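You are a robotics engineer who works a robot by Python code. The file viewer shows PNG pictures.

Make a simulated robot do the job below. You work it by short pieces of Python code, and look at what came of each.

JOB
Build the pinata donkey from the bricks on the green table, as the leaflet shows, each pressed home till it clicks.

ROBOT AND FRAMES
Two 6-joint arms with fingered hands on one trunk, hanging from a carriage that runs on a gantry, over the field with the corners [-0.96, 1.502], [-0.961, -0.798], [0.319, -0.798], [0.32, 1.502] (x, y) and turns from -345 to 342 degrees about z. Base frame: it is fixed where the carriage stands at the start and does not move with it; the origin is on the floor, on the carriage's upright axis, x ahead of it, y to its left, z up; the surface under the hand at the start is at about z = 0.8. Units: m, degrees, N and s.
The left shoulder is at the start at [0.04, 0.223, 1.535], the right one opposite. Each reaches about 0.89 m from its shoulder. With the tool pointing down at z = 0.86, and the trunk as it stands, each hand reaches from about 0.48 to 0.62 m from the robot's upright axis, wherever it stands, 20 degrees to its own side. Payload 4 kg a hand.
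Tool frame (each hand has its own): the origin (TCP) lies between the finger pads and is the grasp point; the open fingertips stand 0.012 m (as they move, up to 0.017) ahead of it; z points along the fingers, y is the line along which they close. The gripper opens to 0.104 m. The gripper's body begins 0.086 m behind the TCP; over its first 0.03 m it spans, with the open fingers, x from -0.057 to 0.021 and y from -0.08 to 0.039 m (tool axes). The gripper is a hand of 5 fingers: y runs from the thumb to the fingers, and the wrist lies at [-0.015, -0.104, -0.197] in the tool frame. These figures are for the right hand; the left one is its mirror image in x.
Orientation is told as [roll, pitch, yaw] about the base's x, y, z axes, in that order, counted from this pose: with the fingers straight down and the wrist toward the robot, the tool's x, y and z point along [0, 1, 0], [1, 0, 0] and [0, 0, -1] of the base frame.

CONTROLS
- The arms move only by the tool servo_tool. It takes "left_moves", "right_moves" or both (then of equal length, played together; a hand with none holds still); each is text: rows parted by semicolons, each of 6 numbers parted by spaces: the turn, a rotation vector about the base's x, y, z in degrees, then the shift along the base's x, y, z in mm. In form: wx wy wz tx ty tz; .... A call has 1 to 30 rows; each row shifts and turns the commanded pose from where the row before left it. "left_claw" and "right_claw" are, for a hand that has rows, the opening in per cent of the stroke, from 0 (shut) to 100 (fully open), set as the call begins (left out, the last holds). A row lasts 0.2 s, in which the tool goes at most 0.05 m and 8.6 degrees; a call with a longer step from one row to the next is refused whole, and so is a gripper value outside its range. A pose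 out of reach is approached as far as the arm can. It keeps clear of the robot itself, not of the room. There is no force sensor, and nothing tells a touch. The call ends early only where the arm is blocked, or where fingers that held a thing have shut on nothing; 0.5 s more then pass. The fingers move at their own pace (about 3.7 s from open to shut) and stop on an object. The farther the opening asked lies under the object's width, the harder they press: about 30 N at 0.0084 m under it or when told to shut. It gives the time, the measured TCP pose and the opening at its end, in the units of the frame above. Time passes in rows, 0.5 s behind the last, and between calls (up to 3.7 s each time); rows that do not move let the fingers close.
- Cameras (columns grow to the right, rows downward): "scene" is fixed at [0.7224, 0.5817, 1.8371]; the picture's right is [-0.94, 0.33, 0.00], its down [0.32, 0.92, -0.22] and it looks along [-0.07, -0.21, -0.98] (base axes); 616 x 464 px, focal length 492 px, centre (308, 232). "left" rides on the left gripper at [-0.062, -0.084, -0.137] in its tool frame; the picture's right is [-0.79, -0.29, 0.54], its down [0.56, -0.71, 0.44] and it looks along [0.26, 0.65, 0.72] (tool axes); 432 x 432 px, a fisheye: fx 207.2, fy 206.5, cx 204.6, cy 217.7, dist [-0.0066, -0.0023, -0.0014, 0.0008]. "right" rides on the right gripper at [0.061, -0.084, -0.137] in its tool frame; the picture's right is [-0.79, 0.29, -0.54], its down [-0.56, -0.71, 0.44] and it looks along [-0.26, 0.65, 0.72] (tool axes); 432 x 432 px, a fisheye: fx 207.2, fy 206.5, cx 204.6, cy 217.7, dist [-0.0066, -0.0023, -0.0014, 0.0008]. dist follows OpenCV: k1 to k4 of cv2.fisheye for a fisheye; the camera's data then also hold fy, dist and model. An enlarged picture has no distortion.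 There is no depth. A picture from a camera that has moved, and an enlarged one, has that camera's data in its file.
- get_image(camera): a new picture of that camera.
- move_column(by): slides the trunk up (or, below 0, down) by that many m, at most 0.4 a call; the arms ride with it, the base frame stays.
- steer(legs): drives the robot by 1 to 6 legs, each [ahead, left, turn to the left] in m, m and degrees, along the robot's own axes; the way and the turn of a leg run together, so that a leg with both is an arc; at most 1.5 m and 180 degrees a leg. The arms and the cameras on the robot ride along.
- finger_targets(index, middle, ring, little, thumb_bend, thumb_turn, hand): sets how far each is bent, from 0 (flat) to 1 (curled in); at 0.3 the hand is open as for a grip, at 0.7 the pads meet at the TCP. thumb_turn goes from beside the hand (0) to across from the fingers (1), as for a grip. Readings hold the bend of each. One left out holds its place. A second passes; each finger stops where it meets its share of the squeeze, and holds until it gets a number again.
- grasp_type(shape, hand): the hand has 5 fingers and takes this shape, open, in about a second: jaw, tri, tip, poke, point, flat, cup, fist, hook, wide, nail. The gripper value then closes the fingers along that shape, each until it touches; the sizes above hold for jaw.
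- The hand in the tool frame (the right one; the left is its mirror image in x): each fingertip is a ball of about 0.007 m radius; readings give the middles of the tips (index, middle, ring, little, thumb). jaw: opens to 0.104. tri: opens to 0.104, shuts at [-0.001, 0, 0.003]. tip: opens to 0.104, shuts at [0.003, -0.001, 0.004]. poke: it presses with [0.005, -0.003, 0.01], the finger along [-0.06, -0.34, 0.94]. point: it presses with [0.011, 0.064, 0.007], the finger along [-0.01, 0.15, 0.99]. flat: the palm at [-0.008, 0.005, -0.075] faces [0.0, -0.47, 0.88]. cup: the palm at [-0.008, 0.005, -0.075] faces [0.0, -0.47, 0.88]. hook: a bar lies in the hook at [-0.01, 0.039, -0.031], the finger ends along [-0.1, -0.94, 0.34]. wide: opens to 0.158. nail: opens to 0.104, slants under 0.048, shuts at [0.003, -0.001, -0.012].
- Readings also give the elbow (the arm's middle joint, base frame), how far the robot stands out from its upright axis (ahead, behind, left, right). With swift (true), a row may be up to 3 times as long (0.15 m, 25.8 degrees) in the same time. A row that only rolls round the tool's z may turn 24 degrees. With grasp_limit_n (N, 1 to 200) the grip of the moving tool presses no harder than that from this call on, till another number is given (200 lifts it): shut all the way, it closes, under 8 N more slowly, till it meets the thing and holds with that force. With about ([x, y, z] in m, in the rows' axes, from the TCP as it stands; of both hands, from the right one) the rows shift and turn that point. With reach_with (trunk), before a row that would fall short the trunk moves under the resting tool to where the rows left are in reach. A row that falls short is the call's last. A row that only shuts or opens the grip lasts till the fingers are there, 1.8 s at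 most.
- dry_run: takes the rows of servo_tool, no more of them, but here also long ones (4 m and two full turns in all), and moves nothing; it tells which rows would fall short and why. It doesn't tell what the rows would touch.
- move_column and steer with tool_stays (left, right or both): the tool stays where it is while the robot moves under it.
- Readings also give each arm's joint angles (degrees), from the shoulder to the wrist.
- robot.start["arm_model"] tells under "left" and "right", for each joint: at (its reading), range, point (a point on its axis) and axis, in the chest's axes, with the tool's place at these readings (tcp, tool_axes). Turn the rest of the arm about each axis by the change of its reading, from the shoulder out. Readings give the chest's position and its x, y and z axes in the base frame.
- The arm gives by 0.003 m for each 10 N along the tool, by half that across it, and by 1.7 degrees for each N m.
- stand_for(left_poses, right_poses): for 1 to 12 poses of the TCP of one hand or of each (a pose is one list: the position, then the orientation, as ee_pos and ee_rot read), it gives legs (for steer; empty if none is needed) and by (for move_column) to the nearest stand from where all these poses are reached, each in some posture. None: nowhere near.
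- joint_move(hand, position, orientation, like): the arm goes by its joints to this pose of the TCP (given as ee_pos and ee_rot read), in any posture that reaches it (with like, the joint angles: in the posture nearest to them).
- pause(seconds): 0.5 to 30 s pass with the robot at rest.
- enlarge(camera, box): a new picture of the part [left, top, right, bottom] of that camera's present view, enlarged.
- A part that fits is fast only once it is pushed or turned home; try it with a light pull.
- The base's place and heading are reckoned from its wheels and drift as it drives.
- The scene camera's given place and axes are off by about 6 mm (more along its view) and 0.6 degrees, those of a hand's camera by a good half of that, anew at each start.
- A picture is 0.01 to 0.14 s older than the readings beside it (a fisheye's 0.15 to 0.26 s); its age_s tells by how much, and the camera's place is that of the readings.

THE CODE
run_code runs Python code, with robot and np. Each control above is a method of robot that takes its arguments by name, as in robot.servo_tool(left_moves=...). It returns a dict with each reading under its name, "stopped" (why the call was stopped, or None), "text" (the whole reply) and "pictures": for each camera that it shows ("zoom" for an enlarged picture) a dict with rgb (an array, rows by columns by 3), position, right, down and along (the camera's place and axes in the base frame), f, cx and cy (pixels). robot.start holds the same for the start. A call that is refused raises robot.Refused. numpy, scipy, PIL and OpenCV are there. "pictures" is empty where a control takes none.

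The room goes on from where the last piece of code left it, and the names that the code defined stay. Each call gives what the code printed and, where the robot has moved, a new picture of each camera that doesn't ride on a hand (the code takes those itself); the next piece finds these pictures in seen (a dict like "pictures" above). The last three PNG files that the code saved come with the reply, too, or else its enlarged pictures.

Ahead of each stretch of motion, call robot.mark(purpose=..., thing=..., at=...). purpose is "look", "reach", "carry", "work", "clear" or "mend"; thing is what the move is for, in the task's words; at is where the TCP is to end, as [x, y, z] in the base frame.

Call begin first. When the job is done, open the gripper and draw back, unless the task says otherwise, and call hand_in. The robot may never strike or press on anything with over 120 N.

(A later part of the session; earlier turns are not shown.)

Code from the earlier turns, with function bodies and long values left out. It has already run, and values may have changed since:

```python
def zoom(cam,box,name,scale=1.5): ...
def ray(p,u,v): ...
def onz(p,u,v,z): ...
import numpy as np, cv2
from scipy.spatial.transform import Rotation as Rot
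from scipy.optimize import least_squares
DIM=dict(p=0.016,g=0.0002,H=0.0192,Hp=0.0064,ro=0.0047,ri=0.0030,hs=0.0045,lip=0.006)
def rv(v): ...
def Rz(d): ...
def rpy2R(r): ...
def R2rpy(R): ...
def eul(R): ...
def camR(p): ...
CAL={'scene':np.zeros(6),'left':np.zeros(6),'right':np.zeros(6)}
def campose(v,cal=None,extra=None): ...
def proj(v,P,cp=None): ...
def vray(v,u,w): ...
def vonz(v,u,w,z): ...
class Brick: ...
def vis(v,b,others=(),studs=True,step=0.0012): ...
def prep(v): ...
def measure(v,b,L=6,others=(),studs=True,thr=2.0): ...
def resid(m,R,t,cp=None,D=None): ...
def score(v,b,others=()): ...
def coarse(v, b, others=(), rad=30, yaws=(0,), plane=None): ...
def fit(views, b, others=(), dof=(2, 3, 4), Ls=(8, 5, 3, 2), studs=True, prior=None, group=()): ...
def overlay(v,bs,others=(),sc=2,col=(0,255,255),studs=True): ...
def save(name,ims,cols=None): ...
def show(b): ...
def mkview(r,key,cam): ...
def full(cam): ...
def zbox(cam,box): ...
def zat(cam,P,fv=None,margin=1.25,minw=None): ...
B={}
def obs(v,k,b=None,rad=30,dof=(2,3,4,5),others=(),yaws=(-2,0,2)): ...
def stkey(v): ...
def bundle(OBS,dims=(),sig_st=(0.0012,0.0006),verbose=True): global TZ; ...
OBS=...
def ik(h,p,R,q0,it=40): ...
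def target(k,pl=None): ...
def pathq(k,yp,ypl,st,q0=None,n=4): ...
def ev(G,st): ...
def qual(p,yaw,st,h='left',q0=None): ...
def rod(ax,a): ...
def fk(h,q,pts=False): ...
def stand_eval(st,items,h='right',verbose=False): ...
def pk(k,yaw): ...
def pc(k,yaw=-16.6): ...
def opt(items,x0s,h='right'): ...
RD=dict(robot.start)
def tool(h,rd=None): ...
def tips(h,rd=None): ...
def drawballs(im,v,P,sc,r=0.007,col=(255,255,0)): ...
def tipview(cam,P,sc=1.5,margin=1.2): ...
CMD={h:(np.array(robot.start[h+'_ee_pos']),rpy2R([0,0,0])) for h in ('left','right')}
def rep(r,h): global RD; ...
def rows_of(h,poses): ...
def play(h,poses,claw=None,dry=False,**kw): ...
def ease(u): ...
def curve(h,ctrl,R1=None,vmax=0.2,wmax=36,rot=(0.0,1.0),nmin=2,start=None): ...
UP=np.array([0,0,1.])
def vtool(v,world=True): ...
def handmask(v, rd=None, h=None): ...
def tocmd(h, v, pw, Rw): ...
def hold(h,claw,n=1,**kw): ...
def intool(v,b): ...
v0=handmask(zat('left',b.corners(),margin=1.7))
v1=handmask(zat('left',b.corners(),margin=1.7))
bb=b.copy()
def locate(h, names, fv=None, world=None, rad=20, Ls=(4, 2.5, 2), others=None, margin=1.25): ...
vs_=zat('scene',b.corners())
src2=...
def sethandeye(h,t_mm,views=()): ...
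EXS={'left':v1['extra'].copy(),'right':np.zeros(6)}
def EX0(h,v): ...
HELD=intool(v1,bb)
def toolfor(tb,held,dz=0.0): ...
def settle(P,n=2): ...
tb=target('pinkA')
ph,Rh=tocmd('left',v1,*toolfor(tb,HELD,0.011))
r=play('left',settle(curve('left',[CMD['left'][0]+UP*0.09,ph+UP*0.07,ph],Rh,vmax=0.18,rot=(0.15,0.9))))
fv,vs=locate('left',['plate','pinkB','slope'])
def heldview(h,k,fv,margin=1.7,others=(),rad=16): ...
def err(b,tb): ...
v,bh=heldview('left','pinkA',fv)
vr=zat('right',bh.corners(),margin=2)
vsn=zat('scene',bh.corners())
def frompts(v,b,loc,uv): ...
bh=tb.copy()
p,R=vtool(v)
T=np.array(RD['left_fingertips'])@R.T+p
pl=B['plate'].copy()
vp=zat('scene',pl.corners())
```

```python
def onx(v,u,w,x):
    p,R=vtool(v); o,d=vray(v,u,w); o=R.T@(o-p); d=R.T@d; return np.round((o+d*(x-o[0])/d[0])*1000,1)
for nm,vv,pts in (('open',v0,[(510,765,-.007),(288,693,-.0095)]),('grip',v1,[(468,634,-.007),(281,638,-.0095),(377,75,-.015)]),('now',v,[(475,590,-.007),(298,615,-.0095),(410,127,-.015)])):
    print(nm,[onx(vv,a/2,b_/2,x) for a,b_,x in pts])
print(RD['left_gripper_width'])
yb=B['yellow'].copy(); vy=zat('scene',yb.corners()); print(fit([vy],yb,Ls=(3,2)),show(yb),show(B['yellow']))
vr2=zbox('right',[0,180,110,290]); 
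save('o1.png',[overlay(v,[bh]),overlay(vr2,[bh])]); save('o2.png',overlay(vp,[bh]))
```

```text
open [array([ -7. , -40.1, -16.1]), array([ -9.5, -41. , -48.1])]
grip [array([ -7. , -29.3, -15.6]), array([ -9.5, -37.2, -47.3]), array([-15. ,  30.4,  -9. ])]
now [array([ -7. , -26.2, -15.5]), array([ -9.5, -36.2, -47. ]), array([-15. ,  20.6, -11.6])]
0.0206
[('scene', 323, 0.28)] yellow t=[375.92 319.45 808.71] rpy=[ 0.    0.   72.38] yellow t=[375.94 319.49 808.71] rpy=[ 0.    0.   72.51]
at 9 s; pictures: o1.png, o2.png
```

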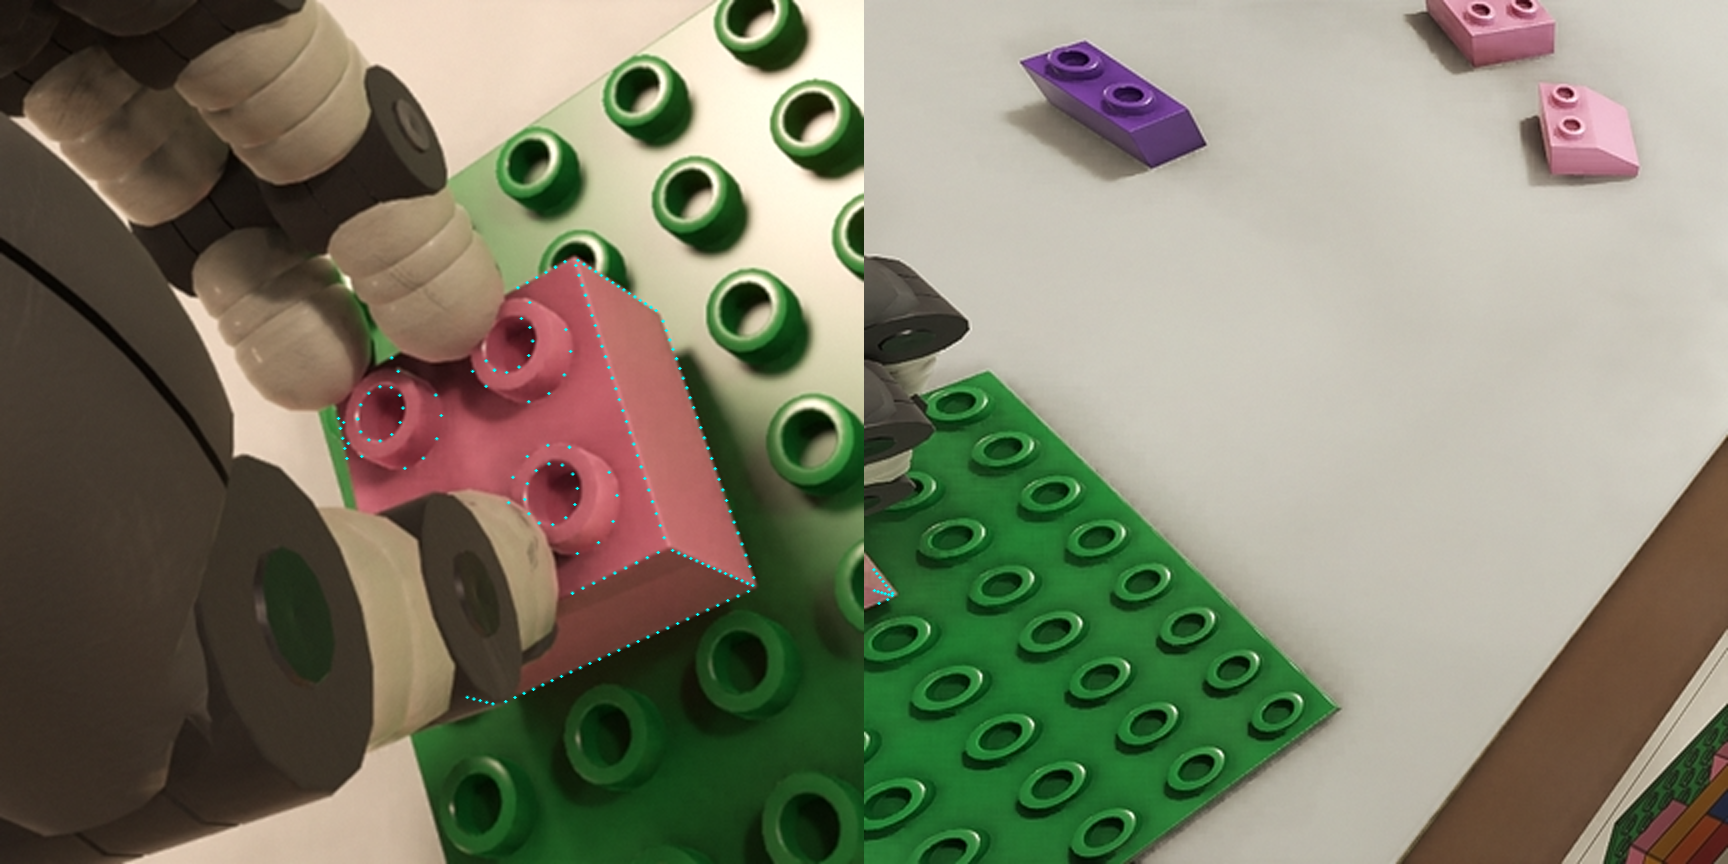

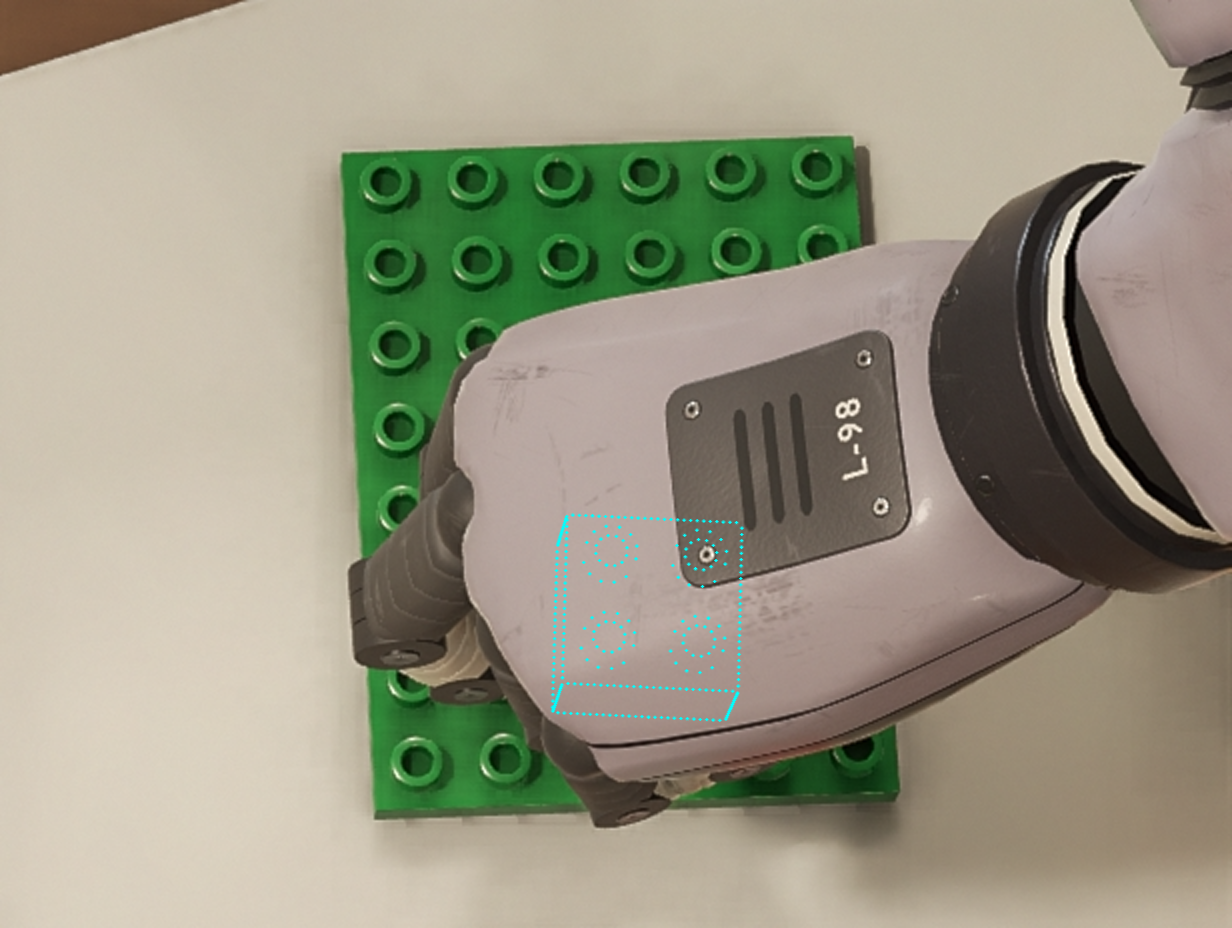

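```python
print('before',(vtool(v1)[0]-np.array([0.2566,0.3684,0.8232]))*1000,'now',(vtool(v)[0]-CMD['left'][0])*1000)
robot.mark(purpose='mend',thing='pink 2x2 brick (leg)',at=[float(x) for x in CMD['left'][0]+UP*0.009])
r=play('left',curve('left',[CMD['left'][0]+UP*0.0065],nmin=3)); print(r['left_fingertips'])
r=play('left',settle(curve('left',[CMD['left'][0]+UP*0.002],nmin=2),3),claw=46); print(r['left_fingertips'],r['left_bend'])
fv,vs=locate('left',['plate','slope'],others=[bh]); EXS['left']=fv['extra']
def refit(h,b,fv,margin=1.7,others=(),rad=24,yaws=(-4,-2,0,2,4),dof=range(6)):
    v=zat(h,b.corners(),fv,margin); v['extra']=fv['extra']; handmask(v); coarse(v,b,others,rad=rad,yaws=yaws); o=fit([v],b,others,dof=dof,Ls=(6,4,3,2,2))
    t,Rr=intool(v,b); print(o,show(b),'in tool',np.round(t*1000,2),'| tool-cmd',np.round((vtool(v)[0]-CMD[h][0])*1000,2)); return v
v=refit('left',bh,fv); err(bh,tb)
save('o1.png',[overlay(v,[bh,B['plate']])])
```

```text
before [-1.659  -0.9189 -0.1695] now [2.3281 2.2375 5.554 ]
t=10.5 stop=None pos=[0.5112, 0.3064, 0.8465] rot=[0.3, -0.1, -15.4] w=0.0208 | meas-cmd [ 0.8  1.9 -0.5] mm [ 0.1   0.09 -0.05] deg | q=[14.4, 6.9, 0.0, 52.9, 28.6, -33.9, -34.4]
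[[-0.0071, 0.0127, 0.0032], [0.0102, 0.0169, 0.0034], [0.0269, -0.0048, -0.0648], [0.0431, -0.0062, -0.0694], [-0.0003, -0.017, 0.0022]]
t=11.6 stop=None pos=[0.5088, 0.3046, 0.8488] rot=[0.2, 0.0, -15.4] w=0.0469 | meas-cmd [-1.6  0.1 -0.2] mm [ 0.03  0.22 -0.05] deg | q=[13.8, 6.9, 0.0, 53.9, 28.2, -34.4, -33.8]
[[-0.0083, 0.0311, 0.0035], [0.0101, 0.0306, 0.0036], [0.0252, -0.0079, -0.0551], [0.0428, -0.0109, -0.0618], [-0.0002, -0.0322, 0.0029]] [0.52, 0.52, 0.95, 0.96, 0.52, 1.0]
locate [-0.06  0.1   0.  ] [-0.77 -2.42  0.37] [('plate', 1266, 0.25), ('slope', 158, 0.22)]
[('left', 258, 0.25)] pinkA t=[506.69 302.62 820.23] rpy=[-0.44 -0.88 68.15] in tool [-1.37 -1.03 27.67] | tool-cmd [-2.3  -0.82 -1.05]
  off seat (plate axes) mm [-1.6   1.77  5.12] deg [-0.48 -0.86 -5.48]
at 12 s; pictures: scene, o1.png
```

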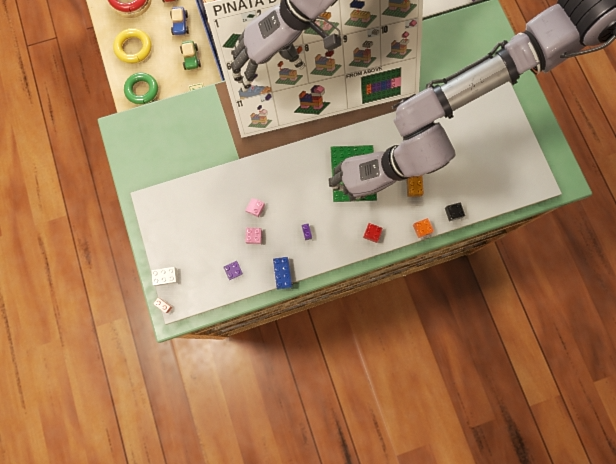

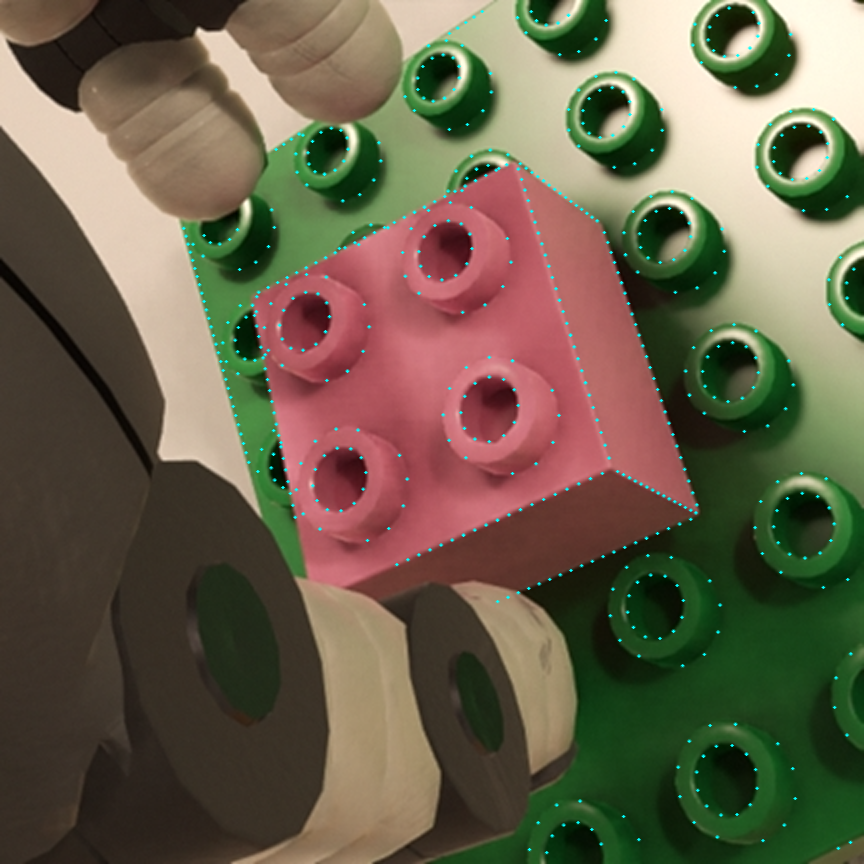

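```python
pg,Rg=tocmd('left',v,bh.t+UP*0.0165,rpy2R([0,0,eul(bh.R)[2]-90+1]))
robot.mark(purpose='mend',thing='pink 2x2 brick (leg)',at=[float(x) for x in pg])
r=play('left',curve('left',[pg],Rg,vmax=0.04,nmin=3))
r=hold('left',15,n=3,grasp_limit_n=10); print(r['left_fingertips'],r['left_bend'])
fv,vs=locate('left',['plate','slope'],others=[bh]); EXS['left']=fv['extra']
v=refit('left',bh,fv); err(bh,tb); HELD=intool(v,bh)
save('o1.png',[overlay(v,[bh,B['plate']])])
```

```text
t=12.6 stop=None pos=[0.508, 0.3035, 0.8392] rot=[0.2, -0.5, -20.9] w=0.0470 | meas-cmd [-1.   0.1  1.4] mm [-0.09 -0.21 -0.15] deg | q=[16.2, 7.9, 0.0, 49.2, 36.3, -34.6, -45.5]
t=14.4 stop=None pos=[0.5081, 0.3033, 0.8393] rot=[0.2, -0.5, -20.8] w=0.0268 | meas-cmd [-0.9 -0.1  1.5] mm [-0.09 -0.21 -0.05] deg | q=[16.2, 7.9, 0.0, 49.3, 36.4, -34.6, -45.4]
[[-0.0072, 0.0196, 0.0046], [0.0095, 0.0211, 0.0038], [0.027, -0.0059, -0.0635], [0.0421, -0.0081, -0.0684], [0.0008, -0.0224, 0.0026]] [0.61, 0.6, 1.0, 1.0, 0.59, 1.0]
locate [-0.01  0.22 -0.  ] [-1.   -0.72  0.81] [('plate', 1199, 0.25), ('slope', 71, 0.3)]
[('left', 165, 0.25)] pinkA t=[507.05 302.43 820.18] rpy=[-0.56  0.78 69.55] in tool [-0.9  -0.79 18.01] | tool-cmd [-1.01 -0.46  0.42]
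  off seat (plate axes) mm [-1.68  1.38  5.07] deg [-0.53  0.8  -4.07]
at 14 s; pictures: scene, o1.png
```

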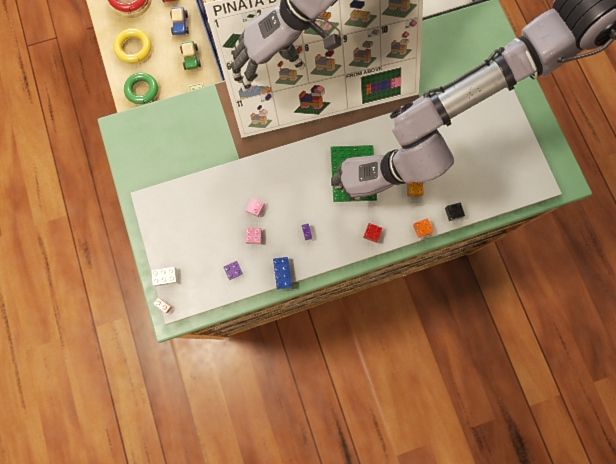

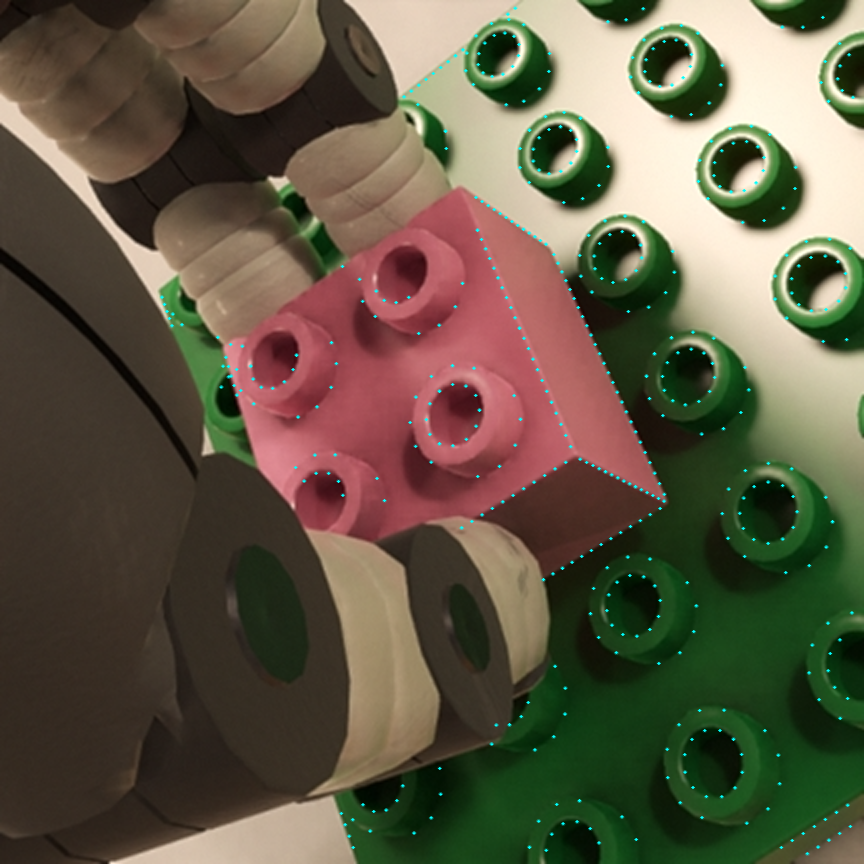

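```python
ph,Rh=tocmd('left',v,*toolfor(tb,HELD,0.0075))
robot.mark(purpose='carry',thing='pink 2x2 brick (leg)',at=[float(x) for x in ph-UP*0.0075])
r=play('left',settle(curve('left',[CMD['left'][0]+UP*0.004,ph+UP*0.002,ph],Rh,nmin=4))); print(r['left_fingertips'])
fv,vs=locate('left',['plate','slope'],others=[bh]); EXS['left']=fv['extra']
v,bh=heldview('left','pinkA',fv); err(bh,tb); print((vtool(v)[0]-CMD['left'][0])*1000)
save('o1.png',[overlay(v,[bh,B['plate']])])
```

```text
t=15.7 stop=None pos=[0.5105, 0.3035, 0.8422] rot=[1.0, 0.4, -16.5] w=0.0268 | meas-cmd [-0.3 -0.9  2. ] mm [0.04 0.1  0.18] deg | q=[15.5, 6.5, 0.0, 50.2, 28.7, -32.8, -36.3]
[[-0.0072, 0.0196, 0.0046], [0.0095, 0.0211, 0.0038], [0.0277, -0.0052, -0.0662], [0.0428, -0.007, -0.0709], [0.0008, -0.0224, 0.0026]]
locate [-0.05  0.1  -0.18] [-0.63 -0.04  0.86] [('plate', 1226, 0.26), ('slope', 163, 0.32)]
[('left', 169, 0.22)] pinkA t=[509.01 302.83 822.16] rpy=[ 0.37  0.4  73.69] in tool [-1.07 -0.85 17.94] moved [-0.17 -0.06 -0.07] [ 0.07 -0.47  0.04]
  off seat (plate axes) mm [-0.75 -0.39  7.05] deg [0.37 0.4  0.07]
[-0.6597 -1.179  -0.1003]
at 16 s; pictures: scene, o1.png
```

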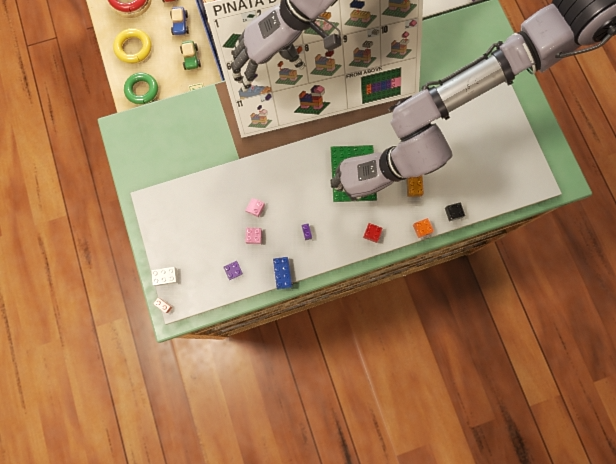

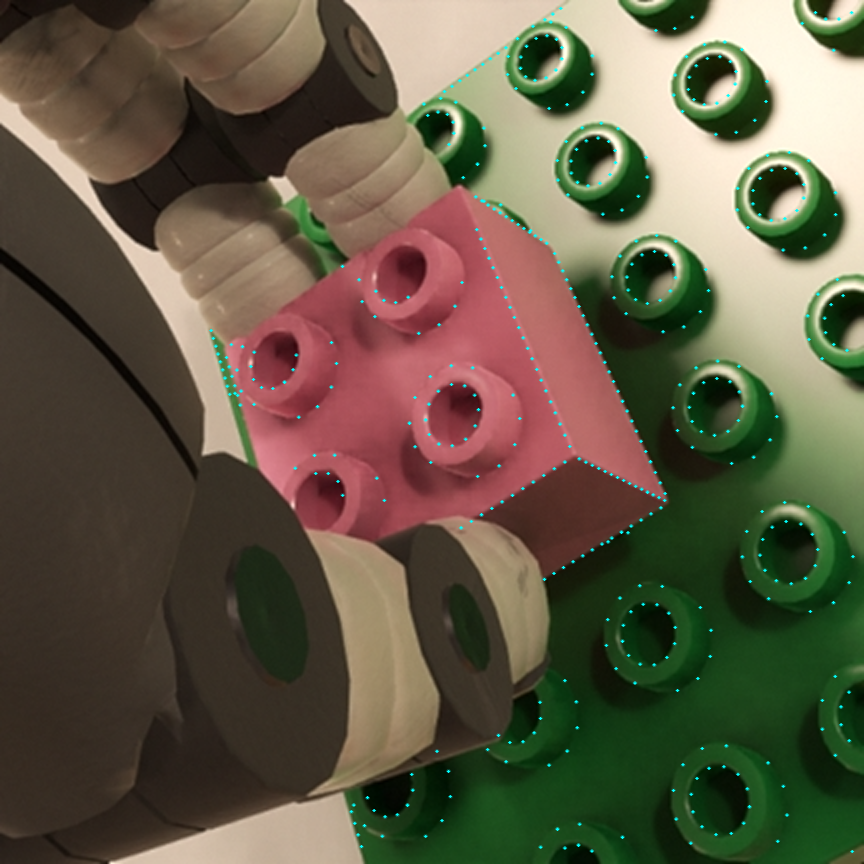

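```python
def nudge(h,d_mm,n=3,st=2,**kw):
    d=B['plate'].R@np.array(d_mm)/1000; p=CMD[h][0]
    return play(h,settle(curve(h,[p+[d[0],d[1],0],p+[d[0],d[1],0],p+d],nmin=n),st),**kw)
robot.mark(purpose='work',thing='pink 2x2 brick (leg)',at=[float(x) for x in CMD['left'][0]-UP*0.007])
r=nudge('left',[0.5,0.5,-7],n=5); print(r['left_fingertips'])
fv,vs=locate('left',['plate','slope'],others=[bh]); EXS['left']=fv['extra']
v,bh=heldview('left','pinkA',fv); err(bh,tb); print((vtool(v)[0]-CMD['left'][0])*1000)
save('o1.png',[overlay(v,[bh,B['plate']])])
```

```text
t=17.2 stop=None pos=[0.5112, 0.3059, 0.8358] rot=[1.0, 0.3, -16.5] w=0.0268 | meas-cmd [0.7 0.8 2.6] mm [0.01 0.01 0.18] deg | q=[16.6, 6.6, 0.0, 47.6, 30.1, -31.5, -38.0]
[[-0.0073, 0.0192, 0.0035], [0.0102, 0.0188, 0.0034], [0.0277, -0.0052, -0.0662], [0.0428, -0.007, -0.0709], [0.0, -0.0234, 0.0024]]
locate [-0.02  0.12 -0.01] [ 0.15 -0.82  1.85] [('plate', 1200, 0.37), ('slope', 169, 0.34)]
[('left', 158, 0.22)] pinkA t=[508.61 303.58 818.08] rpy=[ 0.95  3.63 73.87] in tool [-2.04 -1.7  16.74] moved [-1.14 -0.91 -1.27] [ 0.74 -3.69  0.12]
  off seat (plate axes) mm [-0.14  0.2   2.97] deg [0.94 3.63 0.21]
[ 0.3448 -0.3265  1.6344]
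at 17 s; pictures: scene, o1.png
```

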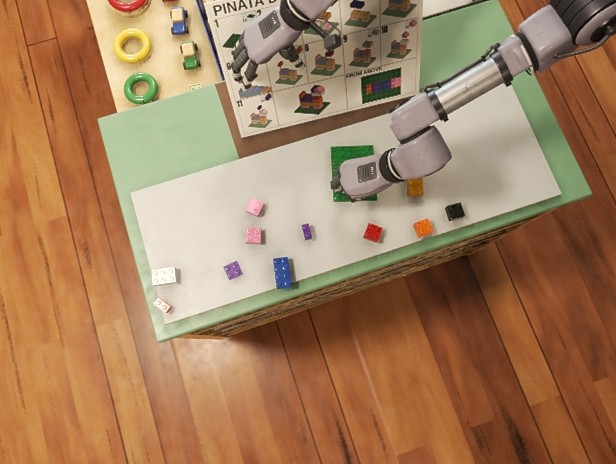

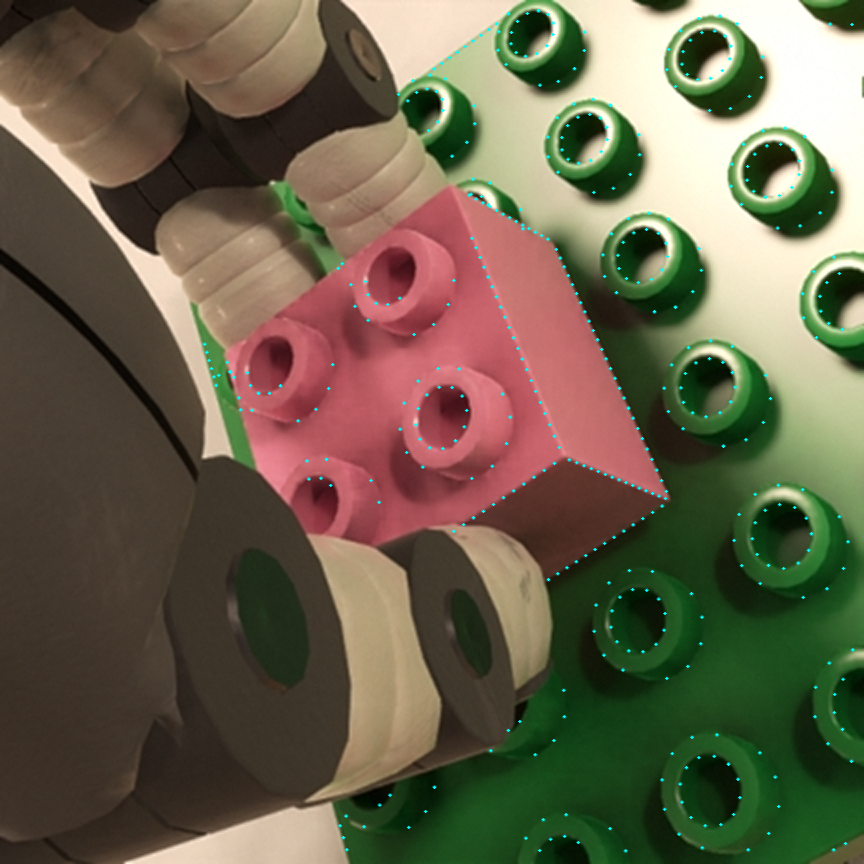

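```python
def platecheck(update=False,others=()):
    pl=B['plate'].copy(); vp=zat('scene',pl.corners()); o=fit([vp],pl,others,Ls=(5,3,2,2)); d=(pl.t-B['plate'].t)*1000
    print('plate moved',np.round(d[:2],2),round(eul(pl.R)[2]-eul(B['plate'].R)[2],2),o)
    if update: B['plate'].t=pl.t; B['plate'].R=pl.R
    return vp
platecheck()
r=nudge('left',[-2.5,1.3,-5],n=4) if False else play('left',settle(curve('left',[CMD['left'][0]+B['plate'].R@np.array([-2.5,1.3,-5])/1000],nmin=4)))
print(r['left_fingertips'])
platecheck(True); tb=target('pinkA')
fv,vs=locate('left',['plate','slope'],others=[bh]); EXS['left']=fv['extra']
v=refit('left',bh,fv); err(bh,tb)
save('o1.png',[overlay(v,[bh,B['plate']])])
```

```text
plate moved [-0.26  0.16] 0.22 [('scene', 1237, 0.3)]
t=18.5 stop=None pos=[0.5108, 0.3044, 0.833] rot=[1.2, 0.1, -16.5] w=0.0277 | meas-cmd [2.2 1.4 4.8] mm [ 0.14 -0.24  0.18] deg | q=[16.9, 6.4, 0.0, 46.5, 30.4, -30.6, -38.7]
[[-0.0073, 0.0192, 0.0035], [0.0102, 0.0188, 0.0034], [0.0274, -0.0035, -0.0663], [0.0428, -0.007, -0.0709], [0.0, -0.0234, 0.0024]]
plate moved [-0.24  0.15] 0.22 [('scene', 1248, 0.3)]
locate [-0.01  0.15  0.07] [-0.33 -0.46  0.43] [('plate', 1185, 0.28), ('slope', 170, 0.38)]
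[('left', 158, 0.23)] pinkA t=[508.03 303.61 816.25] rpy=[ 0.91  1.18 73.86] in tool [-1.47 -2.05 15.47] | tool-cmd [1.84 1.1  3.53]
  off seat (plate axes) mm [-0.34  0.37  1.15] deg [0.91 1.18 0.01]
at 19 s; pictures: scene, o1.png
```

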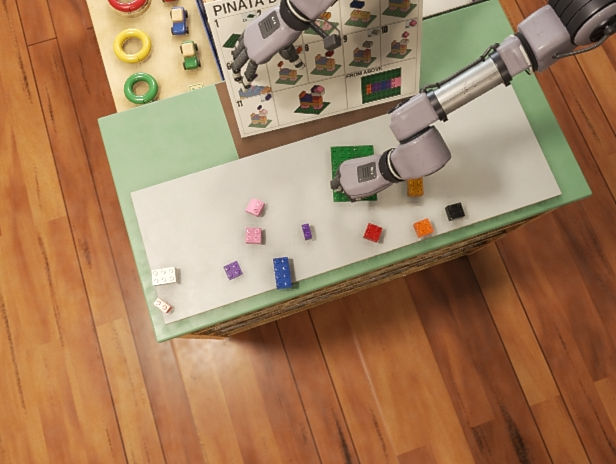

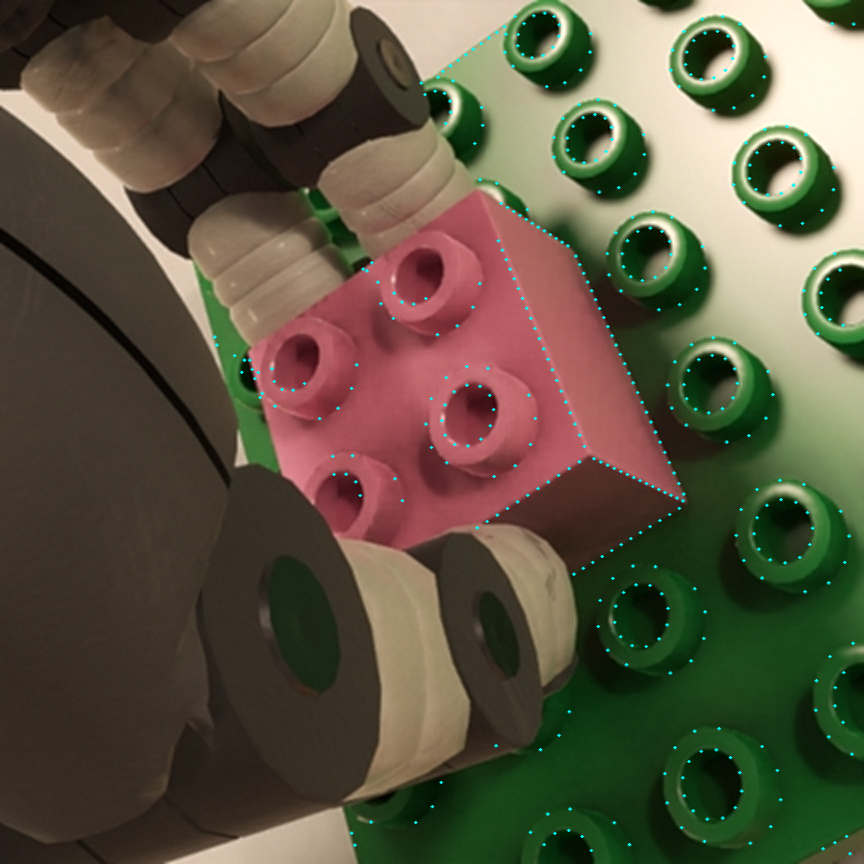

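```python
r=play('left',settle(curve('left',[CMD['left'][0]+B['plate'].R@np.array([-1.8,1.3,-3.5])/1000],nmin=3)))
print(r['left_fingertips'])
platecheck(True); tb=target('pinkA')
fv,vs=locate('left',['plate','slope'],others=[bh]); EXS['left']=fv['extra']
v=refit('left',bh,fv); err(bh,tb)
save('o1.png',[overlay(v,[bh,B['plate']]),overlay(v,[tb,B['plate']])])
# test the tone curve used for edge finding
GAM=0.5
def prep(v):
    if v.get('gam')!=GAM:
        v['lab']=cv2.GaussianBlur((((v['rgb'].astype(np.float32)+12*(GAM<1))/128)**GAM*128/GAM).astype(np.float32),(0,0),0.7); v['gam']=GAM
    return v['lab']
def dimfit(vv,b,others=()):
    b=b.copy(); fit([vv],b,others,dof=range(6),Ls=(3,2)); m=measure(vv,b,2,others); ks=('g','H','ro','ri','hs')
    f=lambda x:resid(m,rv(x[:3])@b.R,b.t+x[3:6],None,dict(DIM,**dict(zip(ks,x[6:]))))*m['w']
    s=least_squares(f,np.r_[np.zeros(6),[DIM[k] for k in ks]],loss='cauchy',f_scale=0.4,x_scale=[.01]*3+[.0003]*8)
    return np.round(s.x[6:]*1000,2),round(float(np.median(abs(s.fun/m['w']))),3)
for GAM in (0.5,1.0,1.6):
    print(GAM)
    for i in (1,3,4,13,15,33): m,k=OBS[i]; bq=m['b'].copy(); coarse(m['v'],bq,rad=20); print('  ',m['v']['cam'],k,dimfit(m['v'],bq))
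    print('   held',dimfit(v,bh))
GAM=1.0
```

```text
t=19.6 stop=None pos=[0.5113, 0.3049, 0.8323] rot=[1.3, -0.1, -16.4] w=0.0279 | meas-cmd [4.5 3.2 7.6] mm [ 0.18 -0.46  0.28] deg | q=[17.0, 6.4, 0.0, 46.0, 30.8, -30.0, -39.1]
[[-0.0073, 0.0192, 0.0035], [0.0102, 0.0188, 0.0034], [0.0274, -0.0035, -0.0663], [0.0428, -0.007, -0.0709], [0.0, -0.0234, 0.0024]]
plate moved [ 0.02 -0.02] -0.01 [('scene', 1254, 0.31)]
locate [-0.05  0.11  0.02] [-0.79 -2.09 -0.45] [('plate', 1184, 0.28), ('slope', 170, 0.31)]
[('left', 155, 0.28)] pinkA t=[508.28 303.73 815.89] rpy=[ 0.14 -0.47 73.85] in tool [-1.04 -1.94 14.43] | tool-cmd [3.55 2.21 5.62]
  off seat (plate axes) mm [-0.15  0.19  0.78] deg [ 0.14 -0.47  0.01]
0.5
   left yellow (array([ 0.69, 19.27,  4.69,  2.86,  4.26]), 0.15)
   left black (array([ 0.47, 19.87,  4.63,  2.94,  4.47]), 0.131)
   left orange (array([ 0.6 , 19.03,  4.62,  2.88,  4.27]), 0.14)
   right purp12 (array([ 0.41, 19.62,  4.71,  2.9 ,  4.44]), 0.107)
   right pinkB (array([ 0.51, 19.15,  4.59,  2.82,  4.31]), 0.102)
   left pinkA (array([ 0.69, 18.98,  4.69,  2.88,  3.94]), 0.164)
   held (array([ 0.27, 19.23,  4.7 ,  2.92,  4.13]), 0.224)
1.0
   left yellow (array([ 0.68, 19.16,  4.73,  2.91,  4.24]), 0.156)
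   left black (array([ 0.42, 19.88,  4.63,  2.96,  4.39]), 0.143)
   left orange (array([ 0.51, 19.  ,  4.54,  2.92,  4.24]), 0.149)
   right purp12 (array([ 0.41, 19.62,  4.72,  2.92,  4.41]), 0.11)
   right pinkB (array([ 0.5 , 19.15,  4.59,  2.85,  4.3 ]), 0.093)
   left pinkA (array([ 0.68, 18.96,  4.7 ,  2.9 ,  3.91]), 0.165)
   held (array([ 0.31, 19.13,  4.69,  2.93,  4.15]), 0.225)
1.6
   left yellow (array([ 0.67, 19.03,  4.75,  2.93,  4.23]), 0.162)
   left black (array([ 0.38, 19.88,  4.59,  3.06,  4.29]), 0.151)
   left orange (array([ 0.47, 19.06,  4.49,  2.95,  4.18]), 0.148)
   right purp12 (array([ 0.43, 19.62,  4.72,  2.94,  4.38]), 0.109)
   right pinkB (array([ 0.49, 19.16,  4.58,  2.89,  4.29]), 0.097)
   left pinkA (array([ 0.67, 18.95,  4.7 ,  2.92,  3.88]), 0.147)
   held (array([ 0.37, 18.94,  4.67,  2.95,  4.15]), 0.188)
at 20 s; pictures: scene, o1.png
```

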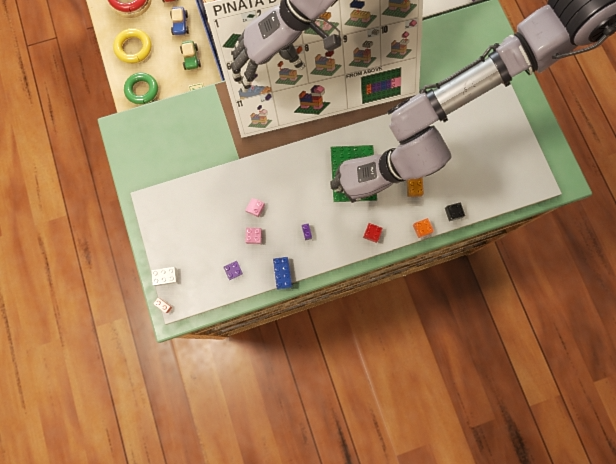

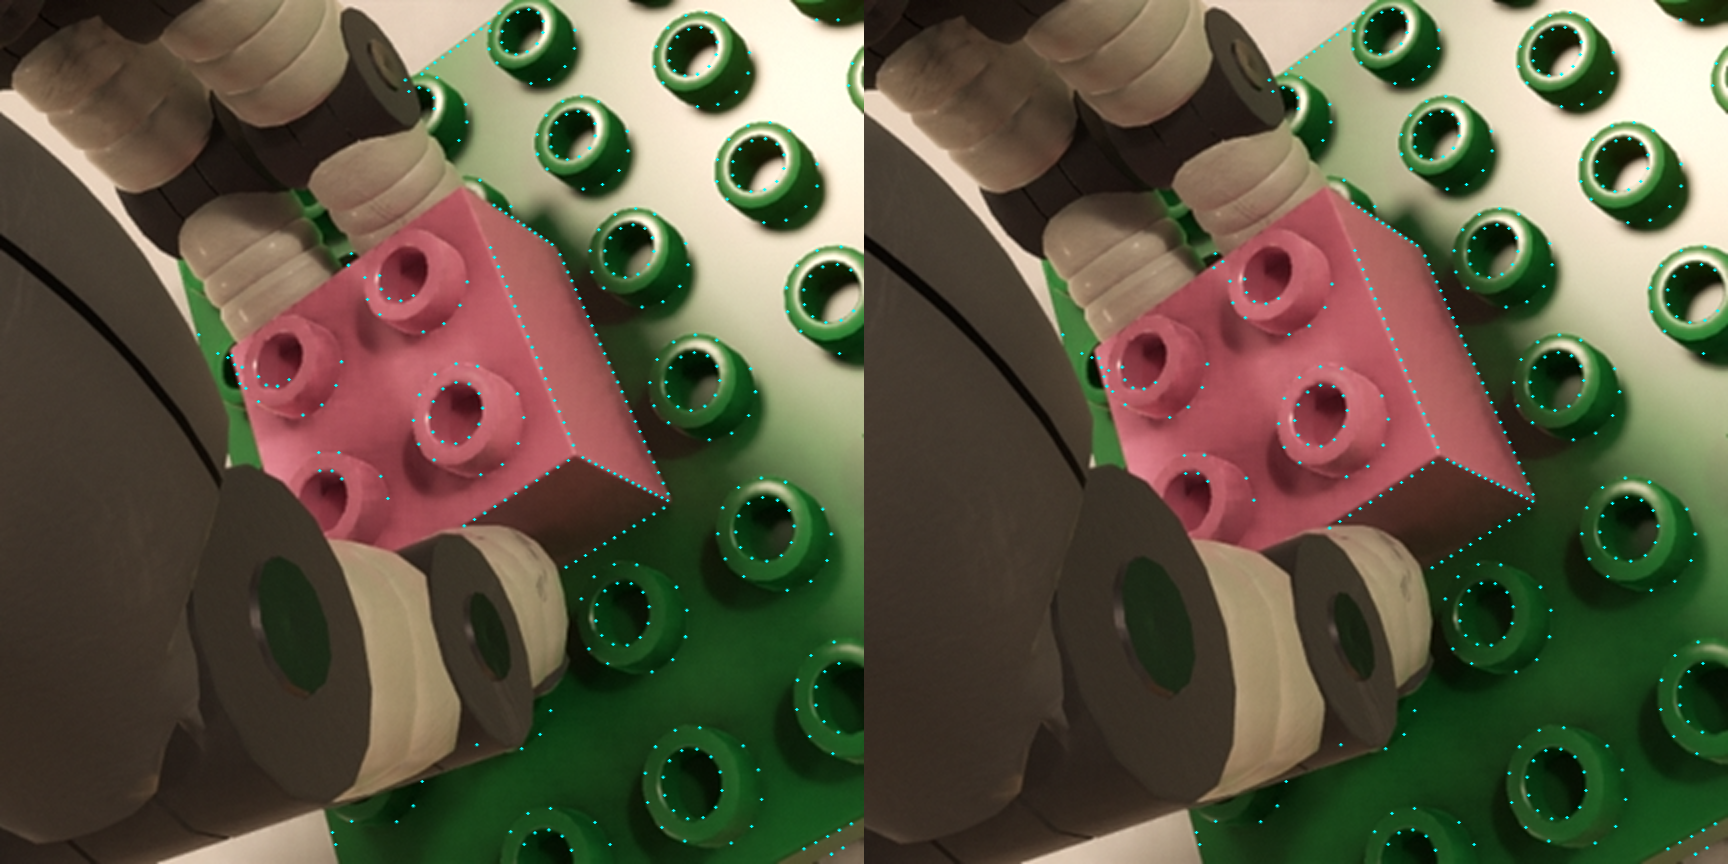

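```python
DIM.update(g=0.00048,H=0.0191,Hp=0.0063,ro=0.00466,ri=0.0029,hs=0.00425)
def seatfit(v,tb,others=()):
    q=tb.copy(); o=fit(v if isinstance(v,list) else [v],q,others,dof=(0,1,5),Ls=(5,3,2,2)); print('  seat fit',o,end=''); return err(q,tb)
platecheck(True); tb=target('pinkA')
fv,vs=locate('left',['plate','slope'],others=[bh]); EXS['left']=fv['extra']; v=refit('left',bh,fv); err(bh,tb); seatfit(v,tb)
p0=CMD['left'][0]+B['plate'].R@np.array([4.0,-3.0,6.5])/1000
r=play('left',settle(curve('left',[p0,p0,p0+UP*0.0035],nmin=4)))
fv=full('left'); fv['extra']=EXS['left']
vq=[zat('left',B[k].corners(),fv) for k in ('slope','plate')]
for q in vq: q['extra']=EXS['left']; handmask(q)
sl=B['slope'].copy(); coarse(vq[0],sl,rad=14); print(fit([vq[0]],sl,dof=(4,5)),(sl.t-B['slope'].t)*1000)
pl=B['plate'].copy(); coarse(vq[1],pl,[bh],rad=14); print(fit([vq[1]],pl,[bh],dof=range(6)),(pl.t-B['plate'].t)*1000,eul(pl.R))
v=refit('left',bh,fv); err(bh,target('pinkA',pl)); seatfit(v,target('pinkA',pl))
vr=zat('right',pl.corners()); vp=platecheck()
save('o1.png',[overlay(vq[1],[]),overlay(vp,[])])
```

```text
plate moved [0.02 0.01] -0.01 [('scene', 1269, 0.32)]
locate [-0.08  0.12 -0.  ] [-0.82 -1.96 -0.26] [('plate', 1171, 0.27), ('slope', 173, 0.43)]
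[('left', 154, 0.26)] pinkA t=[508.67 303.95 815.38] rpy=[ 0.16 -0.48 73.89] in tool [-0.74 -1.6  15.11] | tool-cmd [3.53 2.22 5.79]
  off seat (plate axes) mm [ 0.15 -0.09  0.27] deg [ 0.16 -0.48  0.06]
  seat fit [('left', 154, 0.28)]  off seat (plate axes) mm [0.   0.   0.63] deg [-0.03 -0.46 -0.  ]
t=20.9 stop=None pos=[0.5089, 0.3051, 0.8351] rot=[1.0, 0.3, -16.6] w=0.0273 | meas-cmd [-1.9  0.4  0.4] mm [0.01 0.01 0.08] deg | q=[16.2, 6.5, 0.0, 48.0, 29.8, -31.5, -37.7]
[('left', 169, 0.32)] [-1.2566 -1.3424  0.0232]
[('left', 1185, 0.28)] [-1.6417 -1.6406  2.2132] [ 0.8293 -0.8476 74.7292]
[('left', 158, 0.24)] pinkA t=[506.65 302.17 817.8 ] rpy=[ 0.98  0.02 74.66] in tool [-0.92 -1.18 16.53] | tool-cmd [-2.72 -2.22 -0.38]
  off seat (plate axes) mm [ 0.02 -0.18  0.01] deg [ 0.14  0.87 -0.07]
  seat fit [('left', 159, 0.23)]  off seat (plate axes) mm [0.   0.   0.37] deg [ 0.2  -0.29  0.  ]
plate moved [-0.97 -0.87] 0.68 [('scene', 1212, 0.68)]
at 21 s; pictures: scene
```

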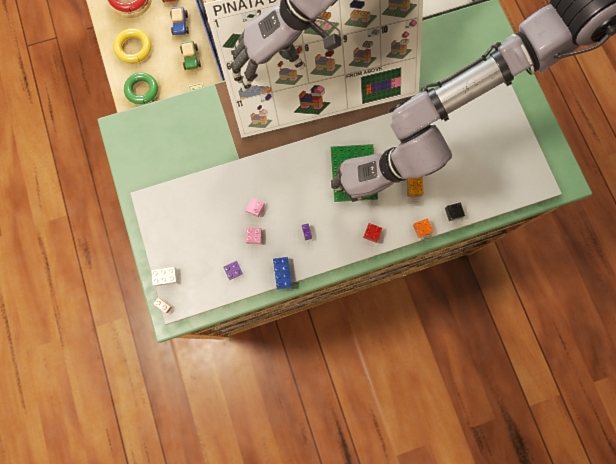

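```python
r=play('left',curve('left',[CMD['left'][0]-UP*0.003],nmin=2))
pe=np.array([0.40,0.29,0.99])
robot.mark(purpose='clear',thing='pink 2x2 brick (leg)',at=[float(x) for x in pe])
P=[CMD['left']]*2+curve('left',[CMD['left'][0]+UP*0.10,pe],rpy2R([0,0,-72]),vmax=0.18,wmax=40,rot=(0.2,1))
print(play('left',P,dry=True))
r=play('left',settle(P,1),claw=50)
ASM=['plate','pinkA']
def asm(): return [B[k] for k in ASM]
def reseat():
    for k in ASM[1:]: B[k]=target(k)
def platecheck(update=True,others=(),rad=12,mask=None):
    pl=B['plate'].copy(); G=[target(k,pl) for k in ASM[1:]]; vp=zat('scene',np.concatenate([g.corners() for g in G+[pl]]),margin=1.1)
    if mask is not None: mask(vp)
    coarse(vp,pl,list(others)+G,rad=rad,yaws=(-2,-1,0,1,2)); G=[target(k,pl) for k in ASM[1:]]
    o=fit([vp],pl,list(others)+G,Ls=(4,3,2,2)); d=(pl.t-B['plate'].t)*1000
    print('plate moved',np.round(d[:2],2),round(eul(pl.R)[2]-eul(B['plate'].R)[2],2),o)
    if update: B['plate']=pl; reseat()
    return vp
vp=platecheck()
vr=zat('right',B['plate'].corners()); 
save('o1.png',[overlay(vp,asm())])
print(robot.stand_for(right_poses=[[0.75,0.34,0.825,0,0,-21],[0.376,0.32,0.825,0,0,-17],[0.49,0.24,0.83,0,0,-15],[0.40,0.44,0.825,0,0,2]]))
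```

```text
t=21.6 stop=None pos=[0.5108, 0.3045, 0.8332] rot=[1.0, 0.3, -16.6] w=0.0273 | meas-cmd [-0.  -0.2  1.5] mm [0.01 0.01 0.08] deg | q=[17.0, 6.5, 0.0, 46.3, 30.5, -30.8, -38.7]
every row is in reach
left fingertips at the last pose, as now bent (base frame): [[0.399, 0.27, 0.987], [0.415, 0.275, 0.987], [0.424, 0.302, 1.057], [0.438, 0.31, 1.062], [0.392, 0.312, 0.988]]
t=26.2 stop=None pos=[0.3997, 0.2915, 0.9905] rot=[0.4, 0.2, -72.0] w=0.0511 | meas-cmd [-0.3  1.5  0.5] mm [ 0.31 -0.32 -0.  ] deg | q=[-1.2, 21.4, 0.0, 98.6, 55.7, -83.0, -69.0]
plate moved [ 0.56 -0.95] 0.86 [('scene', 1616, 0.17)]
{'stopped': None, 'text': 'legs: [[0.225, 0.525, 0.0], [0.0, 0.0, 15.0]]\nby: -0.1', 'legs': [[0.225, 0.525, 0.0], [0.0, 0.0, 15.0]], 'by': -0.1, 'pictures': {}}
at 26 s; pictures: scene, o1.png
```

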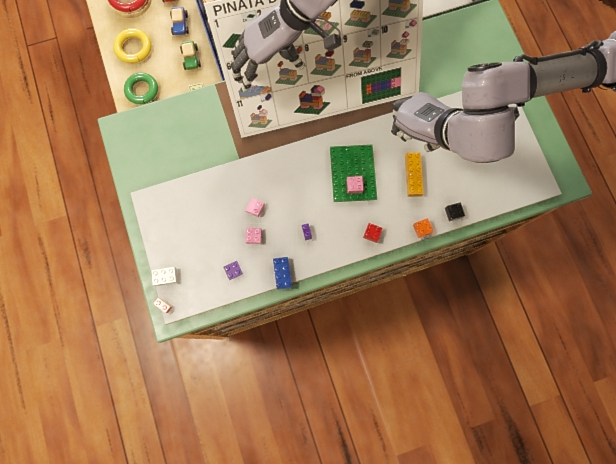

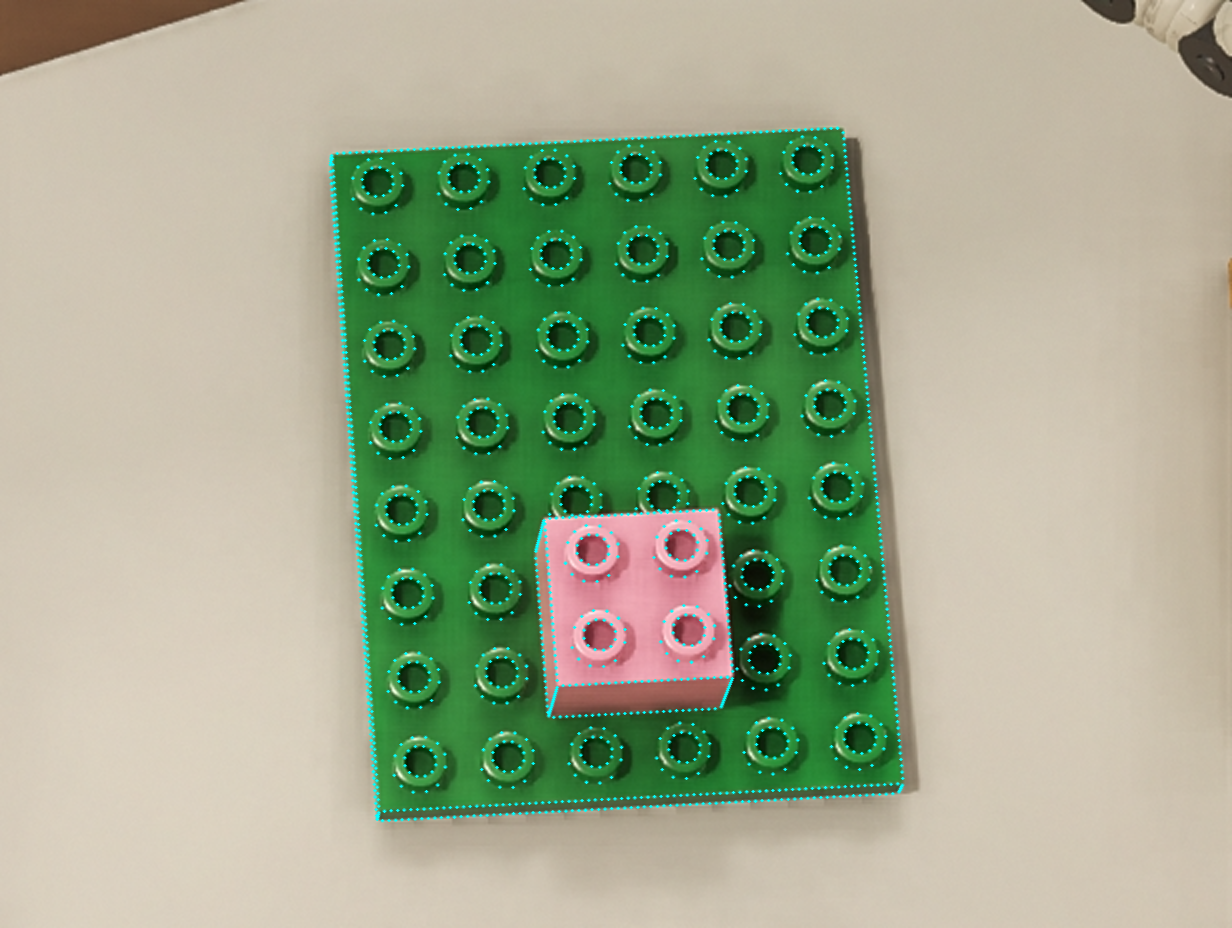

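```python
fv,vs=locate('left',['plate','slope','pinkB','purp12'],rad=30); EXS['left']=fv['extra']
v=zat('left',B['pinkA'].corners(),fv,1.6); v['extra']=fv['extra']; handmask(v)
try: seatfit([v,vp],B['pinkA'],asm())
except Exception as e: print(e)
save('o1.png',[overlay(fv,[]),overlay(vs[0],asm())])
Lp=np.array([[0.709,0.116,0.81],[0.29,0.143,0.81],[0.70,-0.04,1.06],[0.28,-0.013,1.06]])
save('o2.png',overlay(zat('left',Lp,fv,1.0),[],sc=3))
```

```text
locate [-0.15  0.2   0.05] [ 0.01 -1.6  -0.72] [('plate', 992, 0.23), ('pinkB', 267, 0.23), ('purp12', 164, 0.24)]
  seat fit [('left', 22, 0.13), ('scene', 297, 0.15)]  off seat (plate axes) mm [0.   0.   0.22] deg [0.23 0.25 0.  ]
at 26 s; pictures: o1.png, o2.png
```

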